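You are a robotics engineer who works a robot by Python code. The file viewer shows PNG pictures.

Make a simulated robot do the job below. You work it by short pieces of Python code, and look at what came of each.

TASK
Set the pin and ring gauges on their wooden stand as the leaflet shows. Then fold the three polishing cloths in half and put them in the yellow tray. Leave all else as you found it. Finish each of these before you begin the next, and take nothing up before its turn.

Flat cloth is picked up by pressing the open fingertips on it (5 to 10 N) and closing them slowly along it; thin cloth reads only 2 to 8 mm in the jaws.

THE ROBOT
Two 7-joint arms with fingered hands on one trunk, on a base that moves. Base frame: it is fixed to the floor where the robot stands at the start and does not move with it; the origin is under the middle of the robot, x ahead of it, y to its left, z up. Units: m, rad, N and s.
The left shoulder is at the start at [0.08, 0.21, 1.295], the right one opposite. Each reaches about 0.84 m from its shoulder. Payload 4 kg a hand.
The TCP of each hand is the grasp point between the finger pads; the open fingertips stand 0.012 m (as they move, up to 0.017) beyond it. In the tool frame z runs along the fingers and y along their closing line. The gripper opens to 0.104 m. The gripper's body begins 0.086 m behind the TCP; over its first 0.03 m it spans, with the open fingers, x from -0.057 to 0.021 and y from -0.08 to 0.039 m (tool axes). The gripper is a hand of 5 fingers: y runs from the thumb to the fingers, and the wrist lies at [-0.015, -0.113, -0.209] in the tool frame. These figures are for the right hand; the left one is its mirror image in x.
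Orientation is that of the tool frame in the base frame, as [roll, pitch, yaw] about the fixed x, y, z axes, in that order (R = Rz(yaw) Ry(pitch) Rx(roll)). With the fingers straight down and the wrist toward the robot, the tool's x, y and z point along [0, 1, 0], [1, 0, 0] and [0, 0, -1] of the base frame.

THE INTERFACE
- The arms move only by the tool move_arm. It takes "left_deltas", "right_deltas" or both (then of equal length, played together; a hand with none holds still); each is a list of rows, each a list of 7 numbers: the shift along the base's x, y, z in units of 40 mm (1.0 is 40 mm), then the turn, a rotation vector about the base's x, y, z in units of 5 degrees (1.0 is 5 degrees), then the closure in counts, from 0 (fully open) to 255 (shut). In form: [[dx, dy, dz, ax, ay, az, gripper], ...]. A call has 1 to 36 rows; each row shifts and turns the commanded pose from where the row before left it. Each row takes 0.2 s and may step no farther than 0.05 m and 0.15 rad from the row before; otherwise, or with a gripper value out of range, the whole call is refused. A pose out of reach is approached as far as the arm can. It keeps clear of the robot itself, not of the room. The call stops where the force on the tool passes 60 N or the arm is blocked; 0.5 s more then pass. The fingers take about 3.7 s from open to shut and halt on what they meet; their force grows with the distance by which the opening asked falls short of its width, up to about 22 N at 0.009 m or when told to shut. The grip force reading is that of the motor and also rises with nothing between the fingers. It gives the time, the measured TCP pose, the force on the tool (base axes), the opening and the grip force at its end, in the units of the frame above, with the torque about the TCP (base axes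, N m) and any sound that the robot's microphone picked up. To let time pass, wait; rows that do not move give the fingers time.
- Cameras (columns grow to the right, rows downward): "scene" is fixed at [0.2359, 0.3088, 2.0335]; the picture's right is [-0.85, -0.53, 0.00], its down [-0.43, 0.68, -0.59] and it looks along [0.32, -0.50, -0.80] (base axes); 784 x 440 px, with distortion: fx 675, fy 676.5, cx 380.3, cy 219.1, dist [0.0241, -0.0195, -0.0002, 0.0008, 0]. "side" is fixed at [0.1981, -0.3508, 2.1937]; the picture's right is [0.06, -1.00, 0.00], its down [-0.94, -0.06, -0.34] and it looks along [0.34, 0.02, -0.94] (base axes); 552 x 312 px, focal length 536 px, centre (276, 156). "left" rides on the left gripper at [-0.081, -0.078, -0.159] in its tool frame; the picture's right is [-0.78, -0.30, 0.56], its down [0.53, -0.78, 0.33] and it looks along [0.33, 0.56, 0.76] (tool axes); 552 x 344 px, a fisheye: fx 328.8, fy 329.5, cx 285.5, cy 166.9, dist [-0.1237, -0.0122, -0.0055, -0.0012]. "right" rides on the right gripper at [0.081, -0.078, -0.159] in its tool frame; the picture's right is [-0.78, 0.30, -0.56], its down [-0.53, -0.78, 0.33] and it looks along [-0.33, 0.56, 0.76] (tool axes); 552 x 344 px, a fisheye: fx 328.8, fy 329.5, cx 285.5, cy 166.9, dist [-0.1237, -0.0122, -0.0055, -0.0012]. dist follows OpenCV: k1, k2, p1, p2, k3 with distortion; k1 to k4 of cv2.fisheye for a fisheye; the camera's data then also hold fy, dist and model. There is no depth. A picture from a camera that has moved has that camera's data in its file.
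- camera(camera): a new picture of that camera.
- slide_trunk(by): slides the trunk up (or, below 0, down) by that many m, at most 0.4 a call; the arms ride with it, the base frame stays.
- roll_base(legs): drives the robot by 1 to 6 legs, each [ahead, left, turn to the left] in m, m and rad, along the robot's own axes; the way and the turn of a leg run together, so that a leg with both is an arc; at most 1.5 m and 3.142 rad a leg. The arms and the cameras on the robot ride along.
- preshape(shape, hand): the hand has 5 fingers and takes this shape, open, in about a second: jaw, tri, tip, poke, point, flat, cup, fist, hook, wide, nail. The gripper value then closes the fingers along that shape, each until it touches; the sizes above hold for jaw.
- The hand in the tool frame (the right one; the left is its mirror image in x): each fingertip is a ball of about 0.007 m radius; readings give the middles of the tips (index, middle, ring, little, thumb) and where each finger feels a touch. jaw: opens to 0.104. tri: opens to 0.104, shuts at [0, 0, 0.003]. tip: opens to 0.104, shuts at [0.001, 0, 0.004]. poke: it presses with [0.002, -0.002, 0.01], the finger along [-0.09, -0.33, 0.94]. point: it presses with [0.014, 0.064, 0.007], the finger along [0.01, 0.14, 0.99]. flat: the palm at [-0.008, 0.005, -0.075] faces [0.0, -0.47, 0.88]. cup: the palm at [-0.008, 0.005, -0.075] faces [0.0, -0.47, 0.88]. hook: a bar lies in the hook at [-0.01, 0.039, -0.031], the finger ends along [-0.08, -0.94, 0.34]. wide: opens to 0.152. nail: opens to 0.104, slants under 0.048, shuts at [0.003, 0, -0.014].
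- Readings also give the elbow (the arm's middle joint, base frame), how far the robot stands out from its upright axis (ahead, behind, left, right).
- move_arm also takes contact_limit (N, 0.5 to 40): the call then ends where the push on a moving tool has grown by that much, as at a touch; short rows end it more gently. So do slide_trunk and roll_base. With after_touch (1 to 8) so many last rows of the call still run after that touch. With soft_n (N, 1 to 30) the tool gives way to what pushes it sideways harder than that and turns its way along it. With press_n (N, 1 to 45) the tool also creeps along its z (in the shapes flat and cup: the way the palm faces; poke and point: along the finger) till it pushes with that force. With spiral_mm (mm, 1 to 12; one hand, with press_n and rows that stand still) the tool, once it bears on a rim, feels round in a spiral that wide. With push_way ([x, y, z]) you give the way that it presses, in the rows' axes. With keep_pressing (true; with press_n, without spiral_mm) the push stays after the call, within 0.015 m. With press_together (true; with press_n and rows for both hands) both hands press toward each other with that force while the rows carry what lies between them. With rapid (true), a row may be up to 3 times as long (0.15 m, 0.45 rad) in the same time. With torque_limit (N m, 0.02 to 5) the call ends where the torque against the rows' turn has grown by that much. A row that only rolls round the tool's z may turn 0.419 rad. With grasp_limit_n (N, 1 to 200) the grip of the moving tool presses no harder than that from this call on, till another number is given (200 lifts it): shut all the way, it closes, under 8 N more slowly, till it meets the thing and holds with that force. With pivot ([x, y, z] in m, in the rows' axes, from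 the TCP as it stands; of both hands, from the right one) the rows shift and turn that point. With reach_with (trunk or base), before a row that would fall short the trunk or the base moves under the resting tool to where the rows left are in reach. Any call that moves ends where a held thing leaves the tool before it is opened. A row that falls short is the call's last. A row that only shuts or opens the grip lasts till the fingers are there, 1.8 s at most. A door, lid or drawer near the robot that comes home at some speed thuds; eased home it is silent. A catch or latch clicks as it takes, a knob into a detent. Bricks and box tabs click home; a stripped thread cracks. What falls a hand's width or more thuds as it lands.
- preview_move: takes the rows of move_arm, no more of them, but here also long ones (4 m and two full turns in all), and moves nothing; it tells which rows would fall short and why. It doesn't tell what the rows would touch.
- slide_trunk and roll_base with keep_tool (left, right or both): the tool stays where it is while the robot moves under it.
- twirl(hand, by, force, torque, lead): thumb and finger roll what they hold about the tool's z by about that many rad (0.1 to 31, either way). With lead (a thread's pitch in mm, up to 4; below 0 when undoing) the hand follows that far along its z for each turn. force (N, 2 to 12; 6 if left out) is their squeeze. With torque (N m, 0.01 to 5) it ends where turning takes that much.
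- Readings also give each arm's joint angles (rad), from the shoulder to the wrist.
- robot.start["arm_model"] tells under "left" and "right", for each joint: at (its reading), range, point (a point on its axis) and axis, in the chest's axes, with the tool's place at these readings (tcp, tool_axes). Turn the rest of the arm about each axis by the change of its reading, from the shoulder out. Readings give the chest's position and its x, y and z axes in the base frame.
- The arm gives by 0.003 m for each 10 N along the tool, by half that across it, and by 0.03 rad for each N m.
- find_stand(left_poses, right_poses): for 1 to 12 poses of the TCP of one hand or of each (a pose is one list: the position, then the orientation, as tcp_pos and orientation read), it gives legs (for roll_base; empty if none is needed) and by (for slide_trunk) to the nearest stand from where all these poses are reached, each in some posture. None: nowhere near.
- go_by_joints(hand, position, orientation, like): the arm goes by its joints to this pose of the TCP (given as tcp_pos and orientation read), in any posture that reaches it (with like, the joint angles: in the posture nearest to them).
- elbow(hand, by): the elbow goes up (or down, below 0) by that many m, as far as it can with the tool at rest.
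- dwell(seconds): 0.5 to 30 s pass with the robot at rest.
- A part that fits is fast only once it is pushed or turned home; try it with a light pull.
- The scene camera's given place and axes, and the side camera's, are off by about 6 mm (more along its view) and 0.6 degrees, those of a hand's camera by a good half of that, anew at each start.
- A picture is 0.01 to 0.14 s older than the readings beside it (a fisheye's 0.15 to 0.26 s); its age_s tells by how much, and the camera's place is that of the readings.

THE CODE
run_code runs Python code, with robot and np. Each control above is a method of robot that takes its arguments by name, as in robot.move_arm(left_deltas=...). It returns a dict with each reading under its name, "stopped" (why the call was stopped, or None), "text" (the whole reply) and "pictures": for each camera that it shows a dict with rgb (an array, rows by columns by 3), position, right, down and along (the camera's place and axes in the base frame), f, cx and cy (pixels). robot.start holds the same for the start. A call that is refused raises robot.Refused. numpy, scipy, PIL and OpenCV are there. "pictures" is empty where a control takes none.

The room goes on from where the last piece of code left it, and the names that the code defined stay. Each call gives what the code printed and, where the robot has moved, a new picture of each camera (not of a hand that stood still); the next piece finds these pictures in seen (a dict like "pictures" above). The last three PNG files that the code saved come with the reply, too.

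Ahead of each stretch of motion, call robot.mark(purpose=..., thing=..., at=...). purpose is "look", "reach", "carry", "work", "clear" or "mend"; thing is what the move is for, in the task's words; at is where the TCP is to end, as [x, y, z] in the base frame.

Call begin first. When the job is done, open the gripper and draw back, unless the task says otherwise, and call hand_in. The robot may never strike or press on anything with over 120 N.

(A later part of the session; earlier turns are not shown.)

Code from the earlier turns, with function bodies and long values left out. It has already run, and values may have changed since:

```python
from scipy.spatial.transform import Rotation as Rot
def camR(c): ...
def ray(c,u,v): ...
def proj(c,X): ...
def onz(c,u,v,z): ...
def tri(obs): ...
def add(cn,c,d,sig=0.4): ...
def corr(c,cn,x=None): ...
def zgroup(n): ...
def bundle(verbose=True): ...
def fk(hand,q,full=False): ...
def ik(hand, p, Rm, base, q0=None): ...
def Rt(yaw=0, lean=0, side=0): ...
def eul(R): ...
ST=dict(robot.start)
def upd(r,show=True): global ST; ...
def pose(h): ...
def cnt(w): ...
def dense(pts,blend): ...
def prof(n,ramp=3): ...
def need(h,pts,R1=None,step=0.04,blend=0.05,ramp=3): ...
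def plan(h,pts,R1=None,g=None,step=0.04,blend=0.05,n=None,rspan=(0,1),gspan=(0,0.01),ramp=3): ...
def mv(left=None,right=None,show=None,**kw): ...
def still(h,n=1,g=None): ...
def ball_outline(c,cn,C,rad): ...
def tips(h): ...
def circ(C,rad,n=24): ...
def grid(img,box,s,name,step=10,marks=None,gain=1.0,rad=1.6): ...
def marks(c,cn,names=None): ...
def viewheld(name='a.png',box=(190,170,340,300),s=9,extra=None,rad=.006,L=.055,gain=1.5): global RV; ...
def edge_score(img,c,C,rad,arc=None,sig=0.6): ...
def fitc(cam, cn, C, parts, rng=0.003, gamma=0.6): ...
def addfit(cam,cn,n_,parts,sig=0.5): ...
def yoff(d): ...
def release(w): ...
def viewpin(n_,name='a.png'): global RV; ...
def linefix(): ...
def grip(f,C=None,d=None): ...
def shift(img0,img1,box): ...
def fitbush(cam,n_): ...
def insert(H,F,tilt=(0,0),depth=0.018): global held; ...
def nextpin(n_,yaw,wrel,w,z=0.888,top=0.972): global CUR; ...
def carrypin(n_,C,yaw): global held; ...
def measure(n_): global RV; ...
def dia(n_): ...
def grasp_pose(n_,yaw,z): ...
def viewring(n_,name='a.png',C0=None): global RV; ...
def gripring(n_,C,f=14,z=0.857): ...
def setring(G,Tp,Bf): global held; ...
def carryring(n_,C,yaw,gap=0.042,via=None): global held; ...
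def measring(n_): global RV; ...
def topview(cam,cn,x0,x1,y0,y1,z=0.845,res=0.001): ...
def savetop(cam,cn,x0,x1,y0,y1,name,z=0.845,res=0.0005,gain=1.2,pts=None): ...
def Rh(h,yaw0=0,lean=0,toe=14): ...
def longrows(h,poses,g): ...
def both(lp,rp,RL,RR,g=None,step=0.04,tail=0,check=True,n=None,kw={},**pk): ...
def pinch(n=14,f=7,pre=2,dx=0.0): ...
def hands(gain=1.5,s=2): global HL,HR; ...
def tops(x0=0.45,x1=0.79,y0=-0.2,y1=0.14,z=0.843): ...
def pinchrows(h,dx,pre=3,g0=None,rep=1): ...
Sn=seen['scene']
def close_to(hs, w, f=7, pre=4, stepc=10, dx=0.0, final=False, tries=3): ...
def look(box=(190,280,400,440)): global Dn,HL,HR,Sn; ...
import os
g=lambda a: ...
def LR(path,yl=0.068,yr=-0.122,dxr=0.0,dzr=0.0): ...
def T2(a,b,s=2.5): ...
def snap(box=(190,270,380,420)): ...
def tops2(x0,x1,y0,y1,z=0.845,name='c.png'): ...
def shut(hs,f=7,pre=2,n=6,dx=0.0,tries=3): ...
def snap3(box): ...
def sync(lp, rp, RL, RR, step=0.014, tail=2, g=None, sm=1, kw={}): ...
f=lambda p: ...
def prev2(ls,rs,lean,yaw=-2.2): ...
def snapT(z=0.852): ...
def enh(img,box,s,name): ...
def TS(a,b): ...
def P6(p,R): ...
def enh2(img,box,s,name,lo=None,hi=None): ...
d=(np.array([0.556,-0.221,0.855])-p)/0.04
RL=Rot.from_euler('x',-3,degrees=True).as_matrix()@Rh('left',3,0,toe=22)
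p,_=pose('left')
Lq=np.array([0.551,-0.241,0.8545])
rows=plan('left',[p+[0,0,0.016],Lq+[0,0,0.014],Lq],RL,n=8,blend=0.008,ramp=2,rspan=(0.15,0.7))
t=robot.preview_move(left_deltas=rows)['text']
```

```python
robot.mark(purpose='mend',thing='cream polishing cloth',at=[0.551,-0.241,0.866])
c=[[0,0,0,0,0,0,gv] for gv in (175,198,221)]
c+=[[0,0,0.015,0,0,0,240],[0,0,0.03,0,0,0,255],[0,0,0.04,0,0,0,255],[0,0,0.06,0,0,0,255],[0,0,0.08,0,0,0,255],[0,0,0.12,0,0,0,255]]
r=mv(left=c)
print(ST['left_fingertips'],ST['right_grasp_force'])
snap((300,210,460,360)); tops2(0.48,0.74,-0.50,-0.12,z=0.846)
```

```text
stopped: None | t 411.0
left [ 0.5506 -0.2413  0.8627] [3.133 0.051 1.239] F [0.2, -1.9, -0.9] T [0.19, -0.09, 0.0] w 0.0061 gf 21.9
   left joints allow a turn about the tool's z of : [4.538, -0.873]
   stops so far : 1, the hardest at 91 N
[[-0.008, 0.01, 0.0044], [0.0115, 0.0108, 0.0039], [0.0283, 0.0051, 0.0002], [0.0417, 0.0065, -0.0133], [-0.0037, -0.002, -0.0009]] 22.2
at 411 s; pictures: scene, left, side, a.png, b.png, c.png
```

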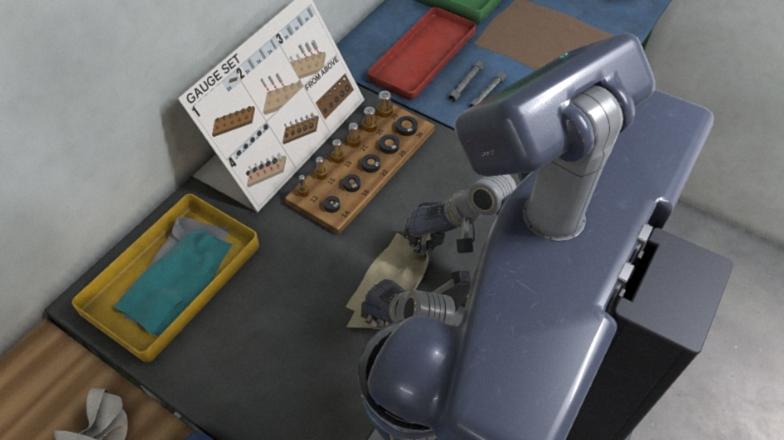

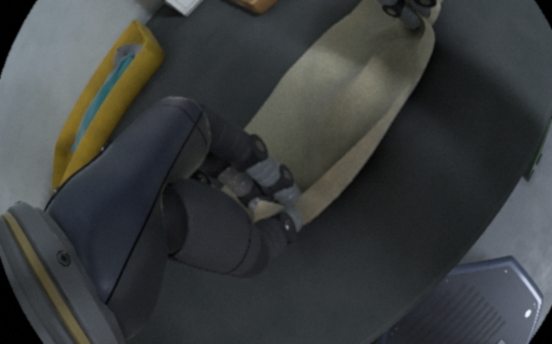

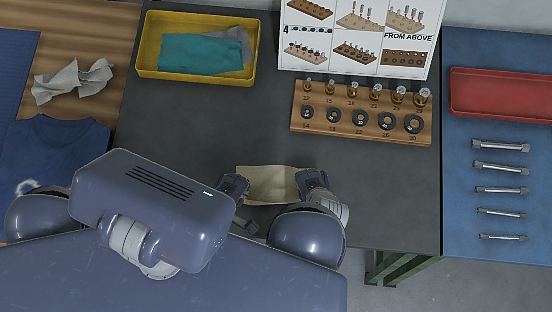

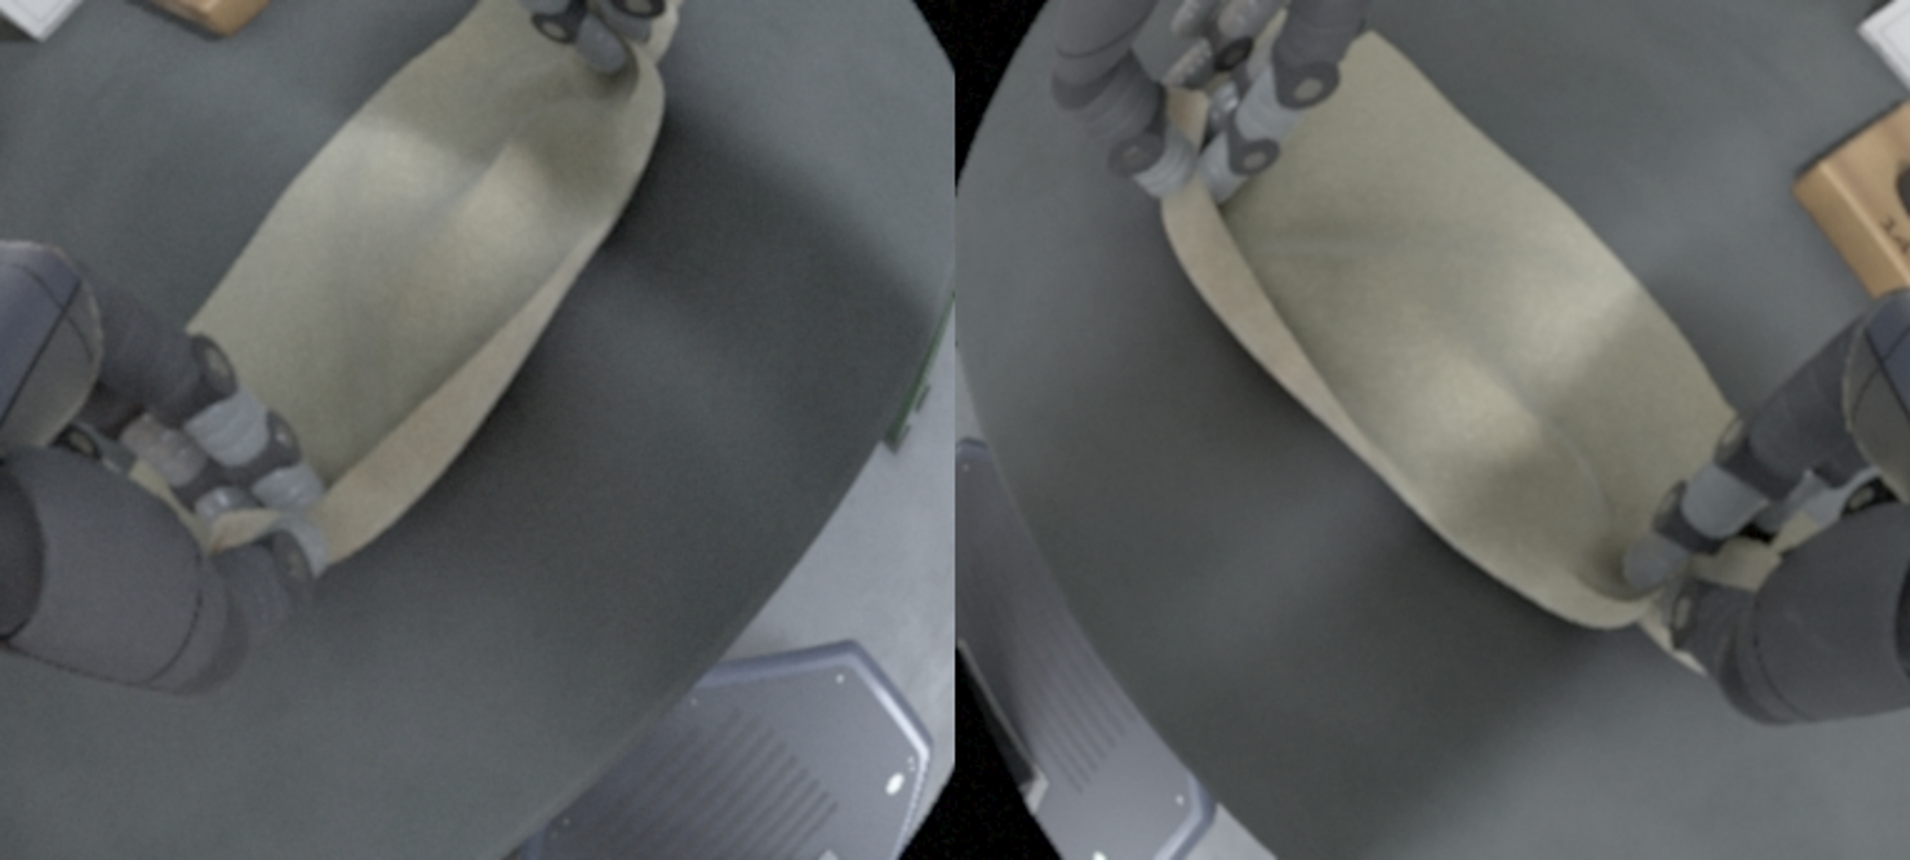

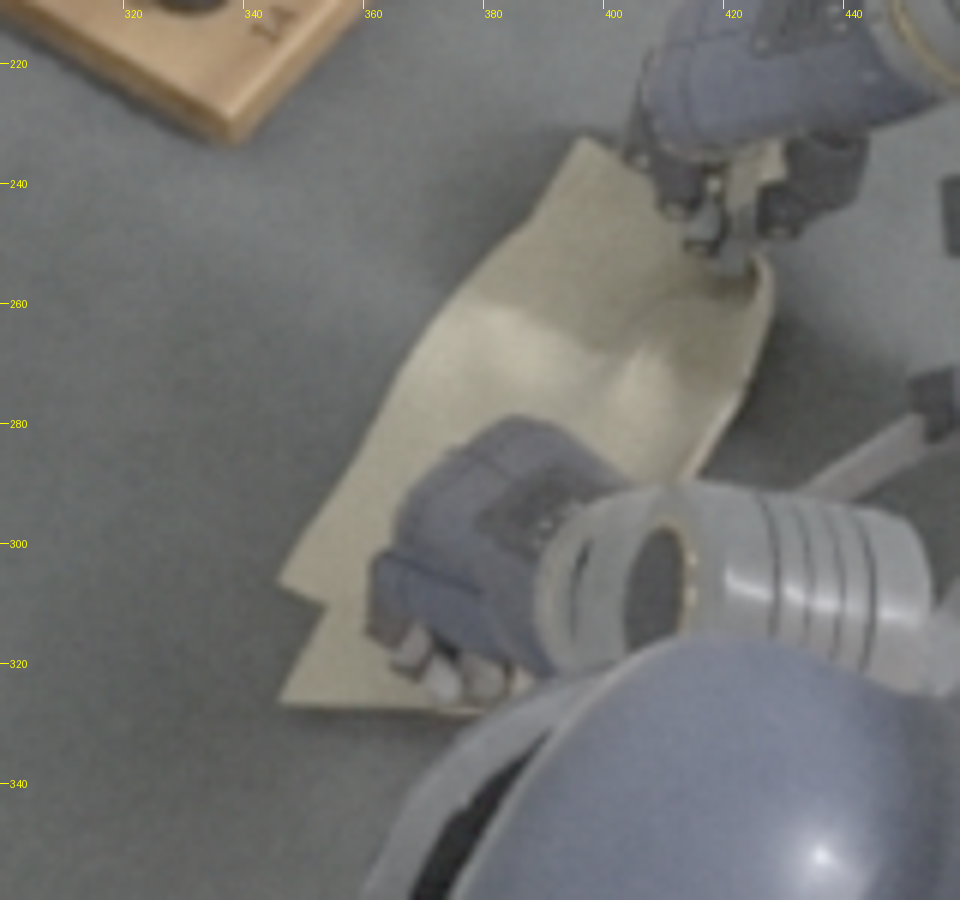

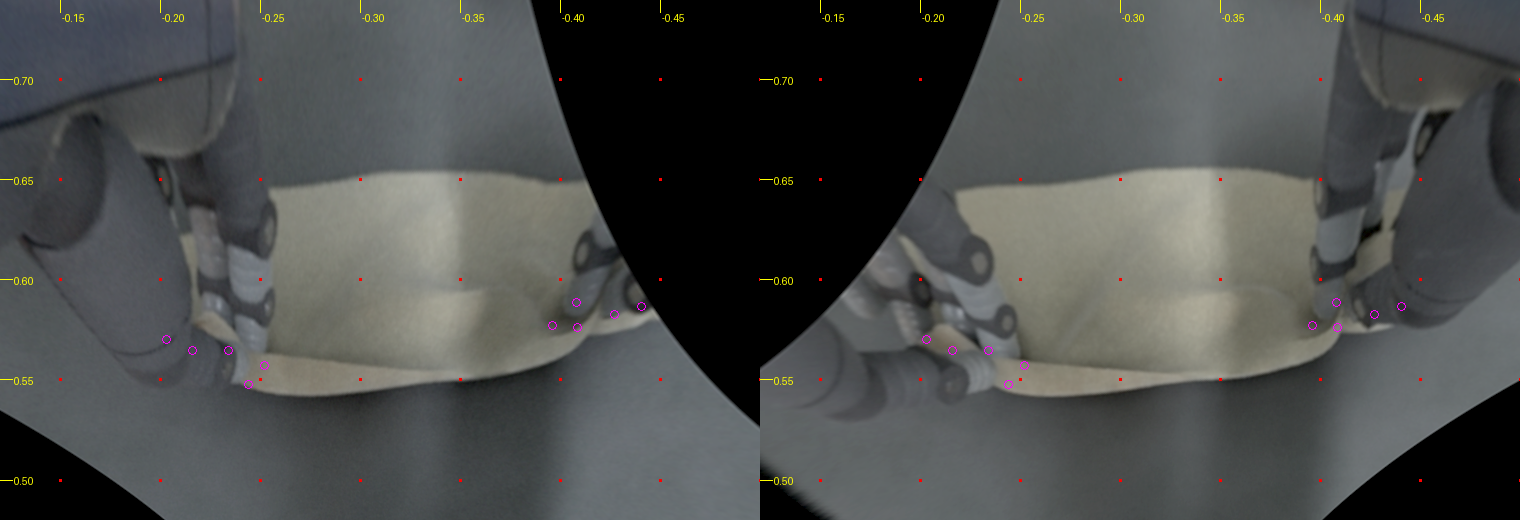

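```python
robot.mark(purpose='carry',thing='cream polishing cloth',at=[1.0,0.006,0.885])
def RLc(ln,yaw=-2.2): return Rot.from_euler('x',-3,degrees=True).as_matrix()@Rh('left',yaw,ln,toe=22)
def RRc(ln,yaw=-2.2): return Rh('right',yaw,ln,toe=15)
lp=[np.array(p) for p in [(0.585,-0.236,0.925),(0.635,-0.20,0.985),(0.74,-0.10,1.012),(0.86,0.004,1.015)]]
rp=[np.array(p) for p in [(0.60,-0.399,0.928),(0.642,-0.364,0.985),(0.74,-0.265,1.012),(0.854,-0.161,1.015)]]
r=sync(lp,rp,RLc(2),RRc(2),step=0.026,tail=2,sm=2)
if r: snap((100,200,380,420)); os.remove('c.png')
```

```text
stopped: None | t 416.9
left [0.8594 0.0044 1.0151] [3.084 0.03  1.152] F [-0.8, -2.6, 0.0] T [0.24, 0.06, 0.16] w 0.0032 gf 22.0
right [ 0.8543 -0.1609  1.0154] [3.11  0.009 1.794] F [-0.3, 2.0, 0.8] T [0.06, -0.03, -0.16] w 0.0 gf 22.1
   left_mean force : [-0.85, -2.69, 0.23]
   right_mean force : [-0.26, 1.71, 1.04]
   left joints allow a turn about the tool's z of : [2.094, -2.967]
   right joints allow a turn about the tool's z of : [1.92, -2.094]
   stops so far : 1, the hardest at 91 N
at 417 s; pictures: scene, right, left, side, a.png, b.png
```

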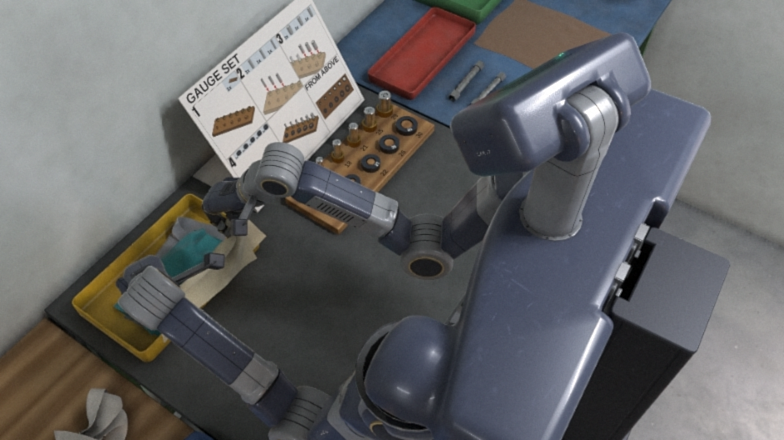

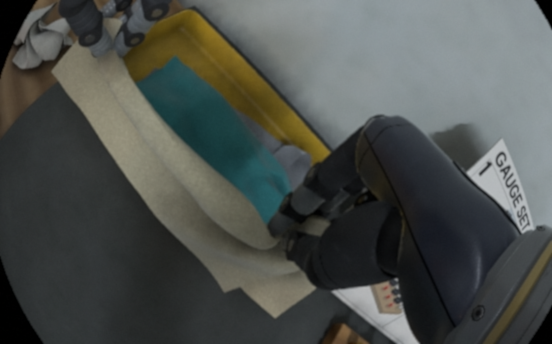

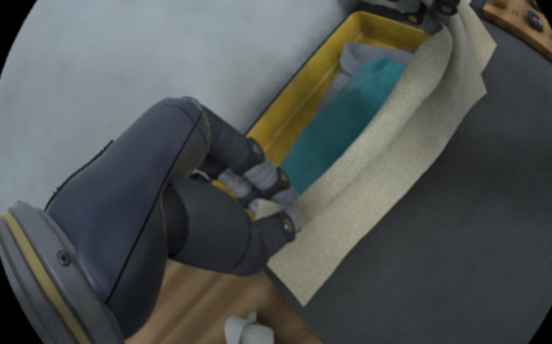

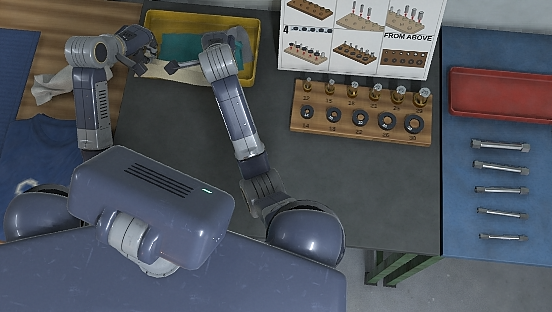

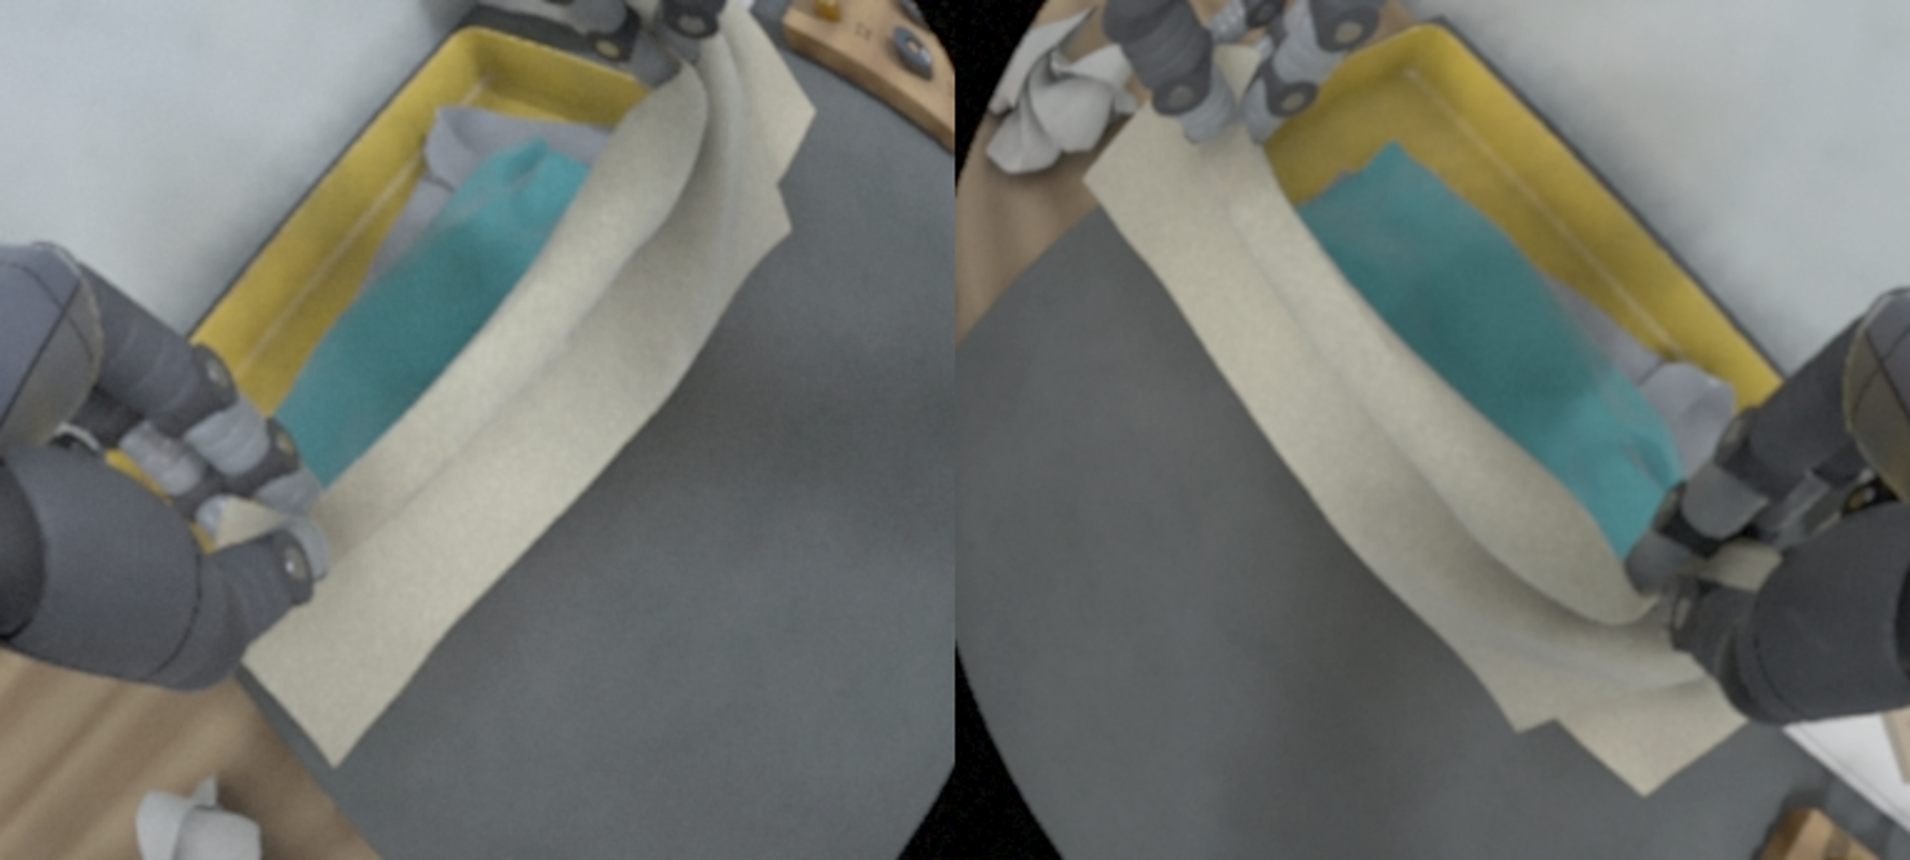

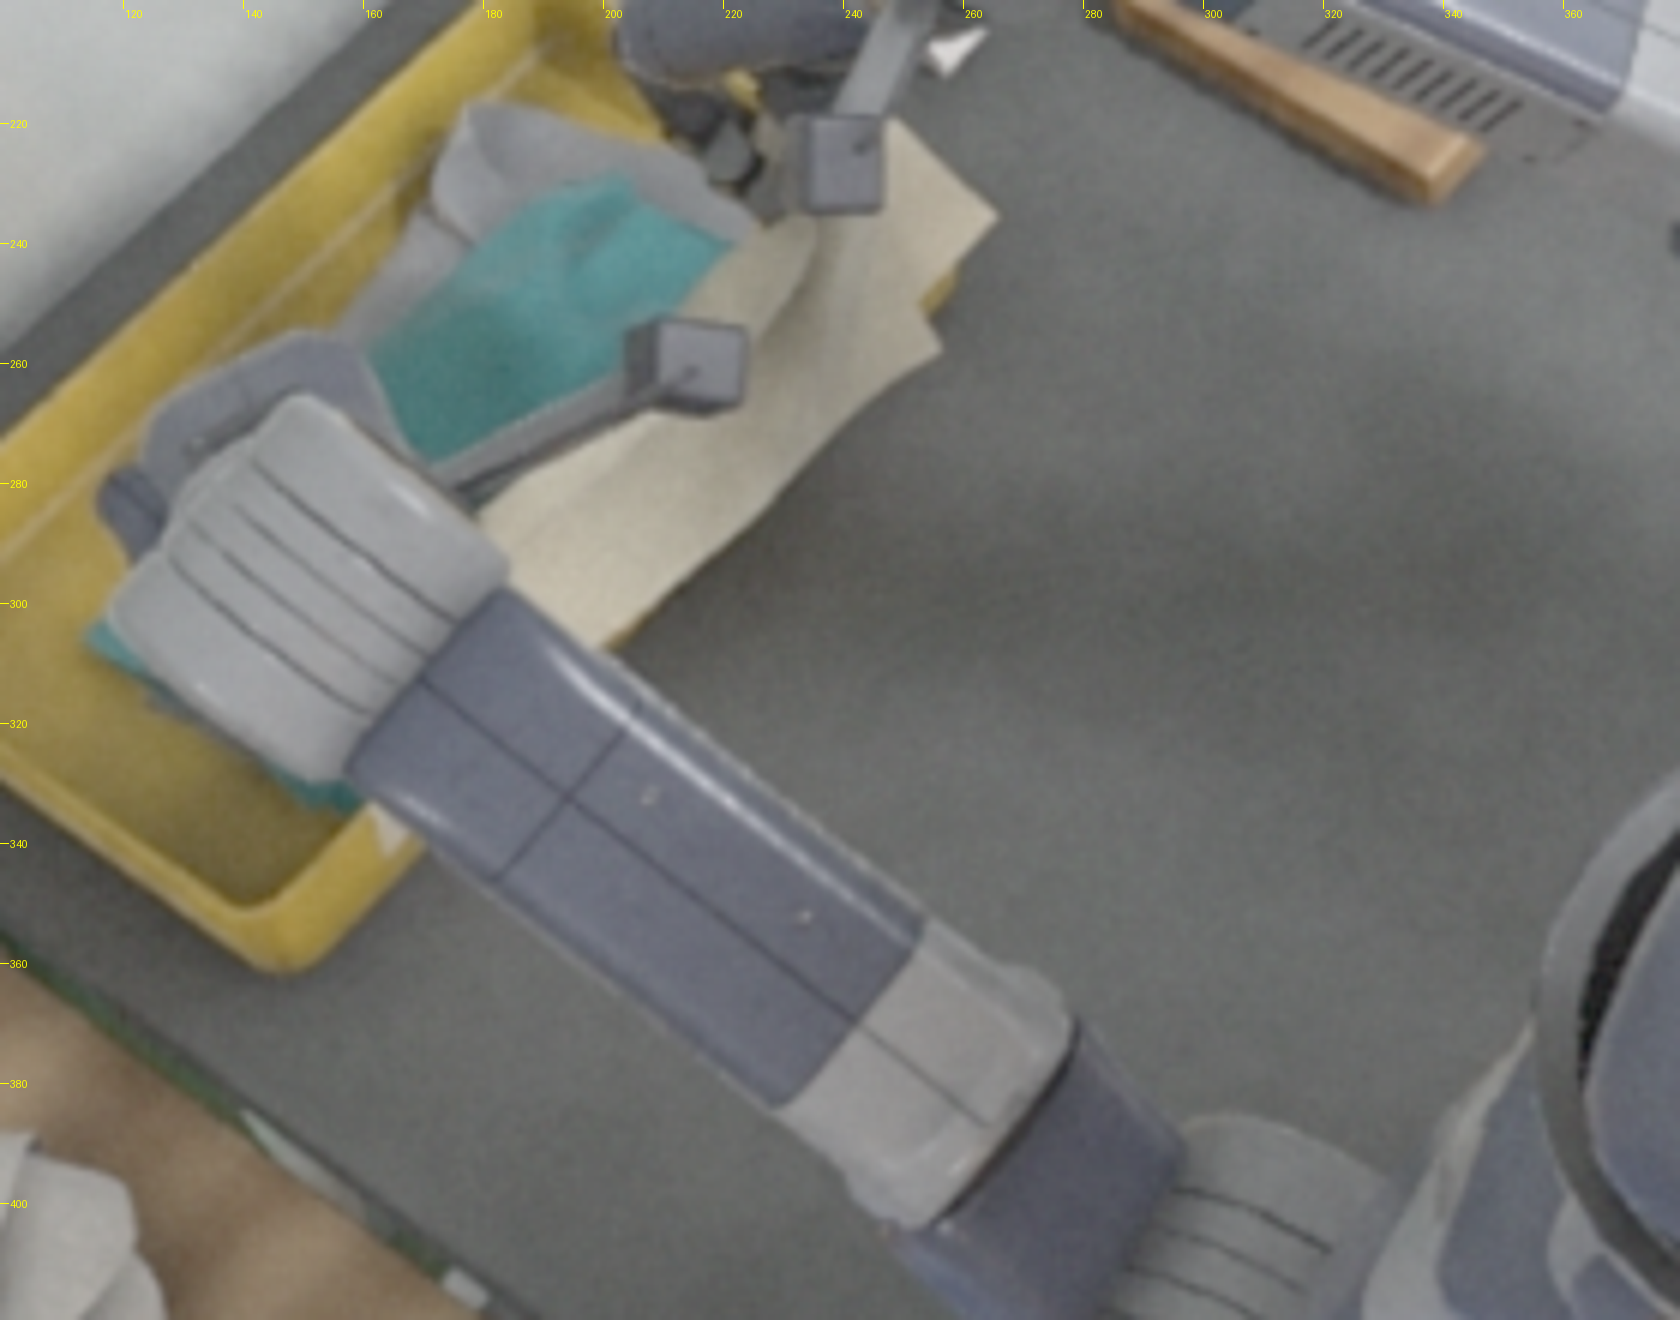

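```python
print('L corner',TS((336,768),(1084,179)))
print('R inner',TS((791,231),(1518,731)))
print('R outer',TS((816,112),(1646,796)))
print('R cross',TS((778,186),(1557,719)))
enh2(HL['rgb'],(250,0,510,320),4,'a.png'); enh2(HR['rgb'],(45,20,330,330),4,'b.png')
# room wall / table edge
cS=corr(Sn,'scene')
for px in [(100,261),(150,216),(172,196)]: print(onz(cS,*px,0.843))
```

```text
L corner (array([0.84  , 0.0596, 0.95  ]), array([0.53, 0.48]))
R inner (array([ 0.8356, -0.1908,  0.904 ]), array([0.12, 0.13]))
R outer (array([ 0.8326, -0.2287,  0.9413]), array([0.09, 0.1 ]))
R cross (array([ 0.8397, -0.1906,  0.9305]), array([0.17, 0.2 ]))
[ 1.1436 -0.0395  0.843 ]
[ 1.1368 -0.1813  0.843 ]
[ 1.1339 -0.2488  0.843 ]
at 417 s; pictures: a.png, b.png
```

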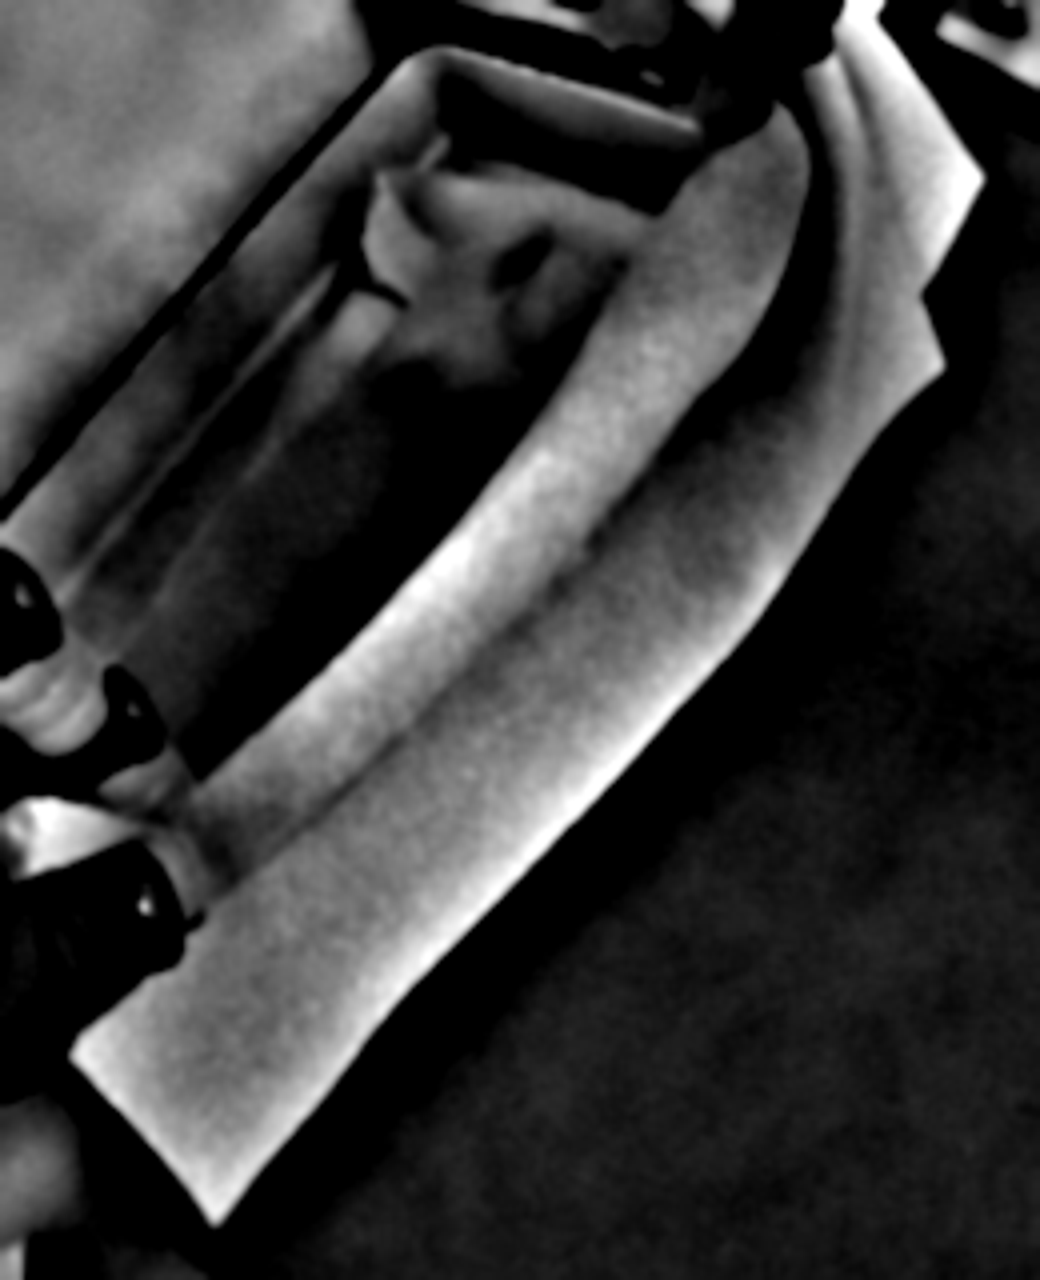

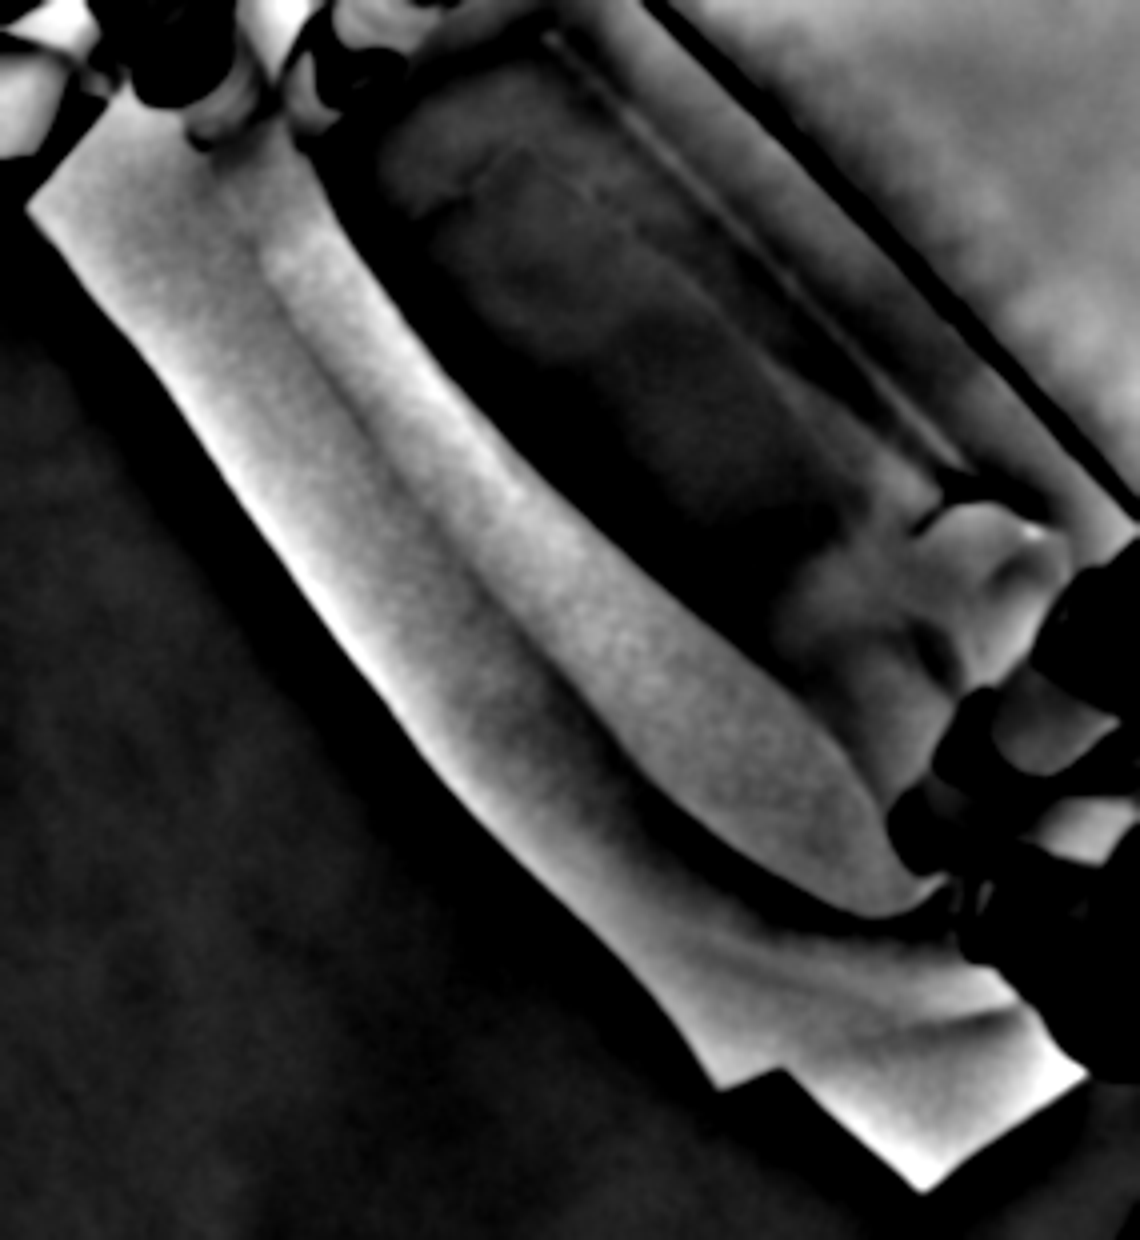

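```python
lp=[np.array([x,-0.003,z]) for x,z in [(0.915,1.03),(0.935,1.0),(0.946,0.985),(0.985,0.95)]]
rp=[np.array([x,y,z]) for x,y,z in [(0.912,-0.166,1.008),(0.932,-0.165,0.972),(0.943,-0.165,0.955),(0.981,-0.165,0.92)]]
t=robot.preview_move(left_deltas=longrows('left',[(lp[-1],RLc(5)),(np.array([1.042,-0.003,0.89]),RLc(7)),(np.array([1.0,-0.003,0.886]),RLc(3))],255),right_deltas=longrows('right',[(rp[-1],RRc(5)),(np.array([1.012,-0.165,0.888]),RRc(7)),(np.array([1.012,-0.166,0.886]),RRc(7))],255))['text']
print(t[:350])
if t.startswith('every row'):
    robot.mark(purpose='carry',thing='cream polishing cloth',at=[1.0,-0.003,0.886])
    r=sync(lp,rp,RLc(5),RRc(5),step=0.012,tail=1,sm=1)
    if r: snapT(0.86)
```

```text
every row is in reach
left fingertips at the last pose, as now bent (base frame): [[1.007, -0.012, 0.882], [1.013, 0.004, 0.883], [1.014, 0.021, 0.886], [1.021, 0.035, 0.898], [0.997, -0.004, 0.886]]
right fingertips at the last pose, as now bent (base frame): [[1.016, -0.162, 0.883], [1.027, -0.175, 0.882], [1.019, -0.193, 0.886], [1.021, -0.207, 
stopped: None | t 420.9
left [ 0.9855 -0.0037  0.9496] [3.042 0.017 1.147] F [-0.9, -2.9, 0.6] T [0.17, -0.06, 0.18] w 0.0029 gf 22.0
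right [ 0.9813 -0.1655  0.9195] [3.058 0.026 1.796] F [0.2, 2.6, 2.2] T [0.03, 0.09, -0.07] w 0.0 gf 22.2
   left joints allow a turn about the tool's z of : [0.698, -1.745]
   right joints allow a turn about the tool's z of : [0.873, -0.873]
   stops so far : 1, the hardest at 91 N
at 421 s; pictures: scene, right, left, side, a.png, b.png, c.png
```

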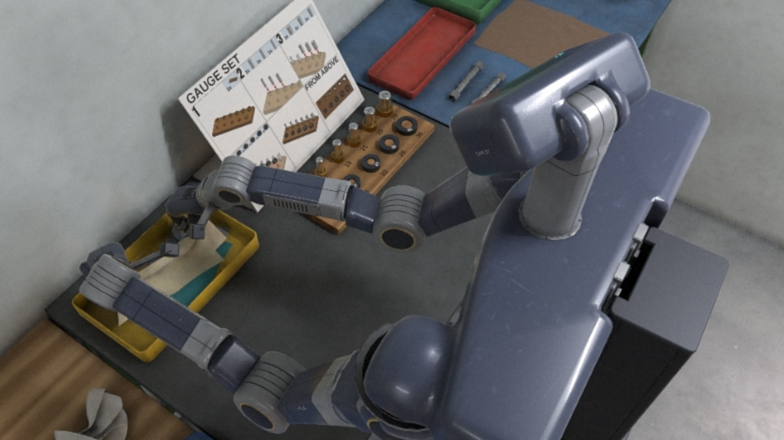

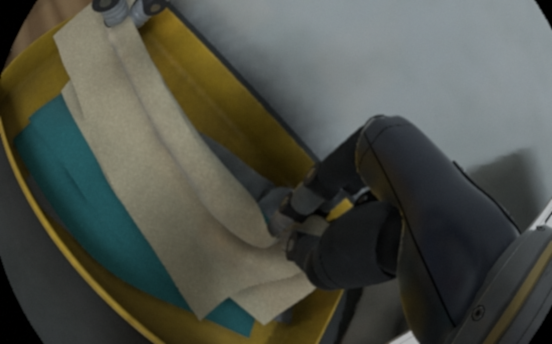

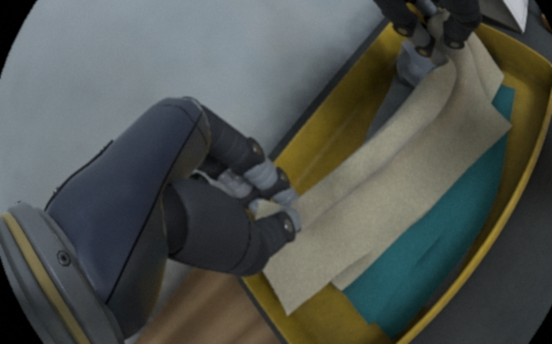

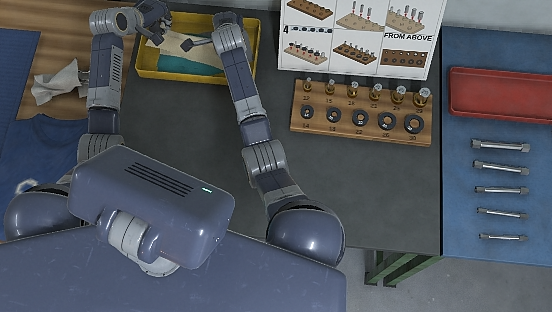

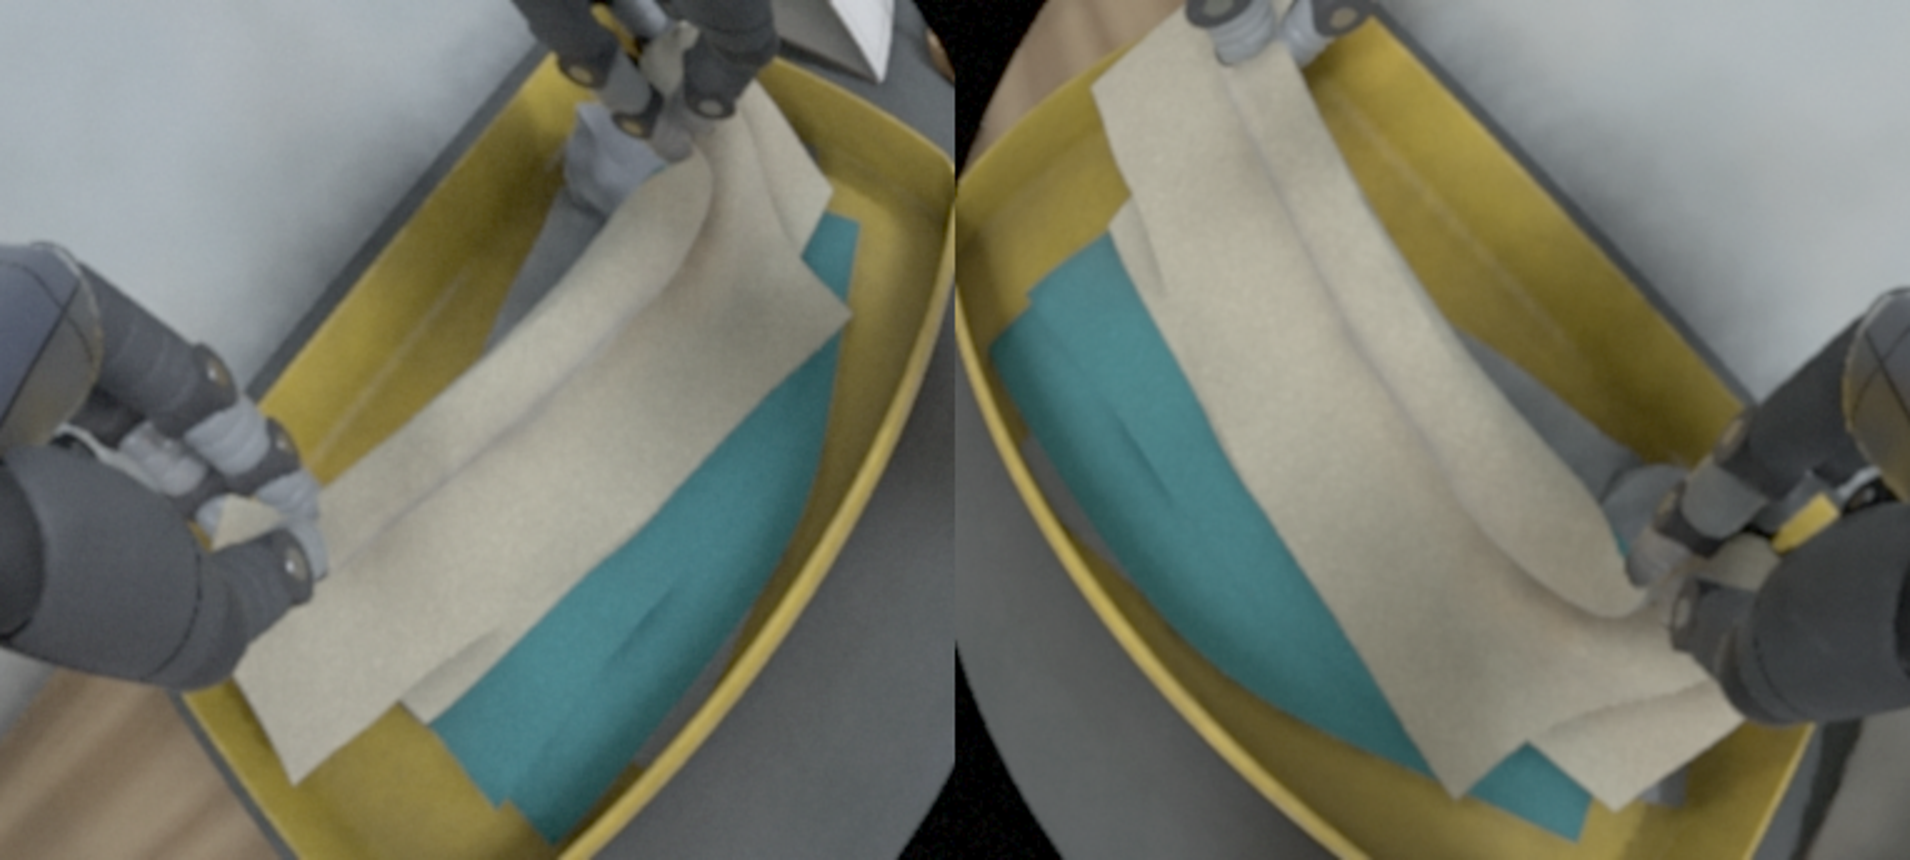

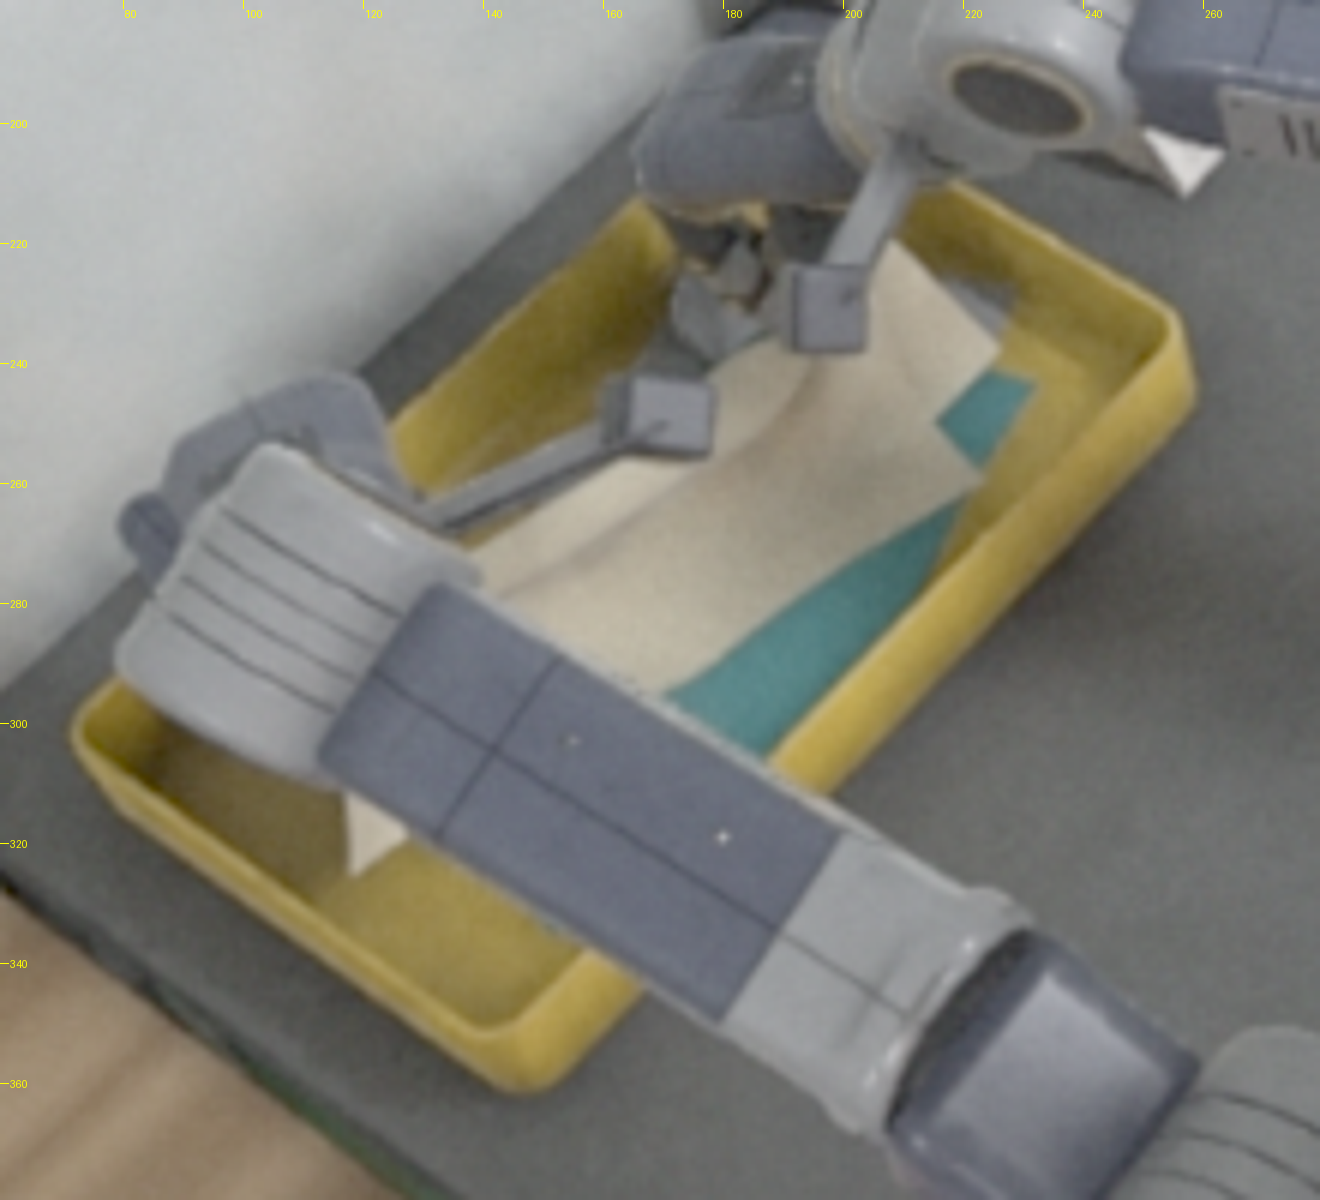

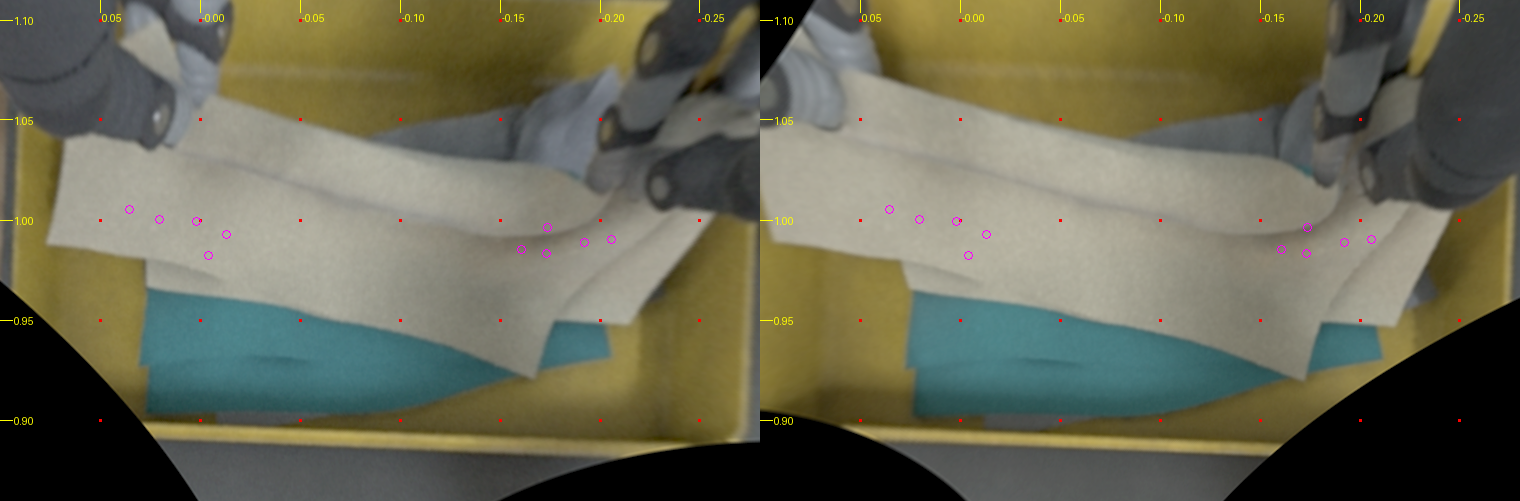

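```python
print('NL',TS((296,786),(1091,91)))
print('FL',TS((428,725),(1110,231)))
print('NR',TS((853,317),(1459,799)))
print('FR',TS((833,189),(1616,811)))
print('cross',TS((803,258),(1527,744)))
print('tealNL',TS((497,807),(1029,295)),'tealNR',TS((859,224),(1580,841)))
enh2(HL['rgb'],(250,0,520,320),4,'a.png'); enh2(HR['rgb'],(45,0,330,330),4,'b.png'); os.remove('c.png')
```

```text
NL (array([0.971 , 0.0617, 0.8921]), array([0.43, 0.41]))
FL (array([0.9705, 0.0293, 0.8488]), array([0.25, 0.25]))
NR (array([ 0.9276, -0.1839,  0.828 ]), array([0.15, 0.2 ]))
FR (array([ 0.953 , -0.2262,  0.8447]), array([0.27, 0.31]))
cross (array([ 0.9543, -0.1876,  0.8431]), array([0.09, 0.1 ]))
tealNL (array([0.9303, 0.0334, 0.8473]), array([0.53, 0.53])) tealNR (array([ 0.942 , -0.2318,  0.8226]), array([0.06, 0.06]))
at 421 s; pictures: a.png, b.png
```

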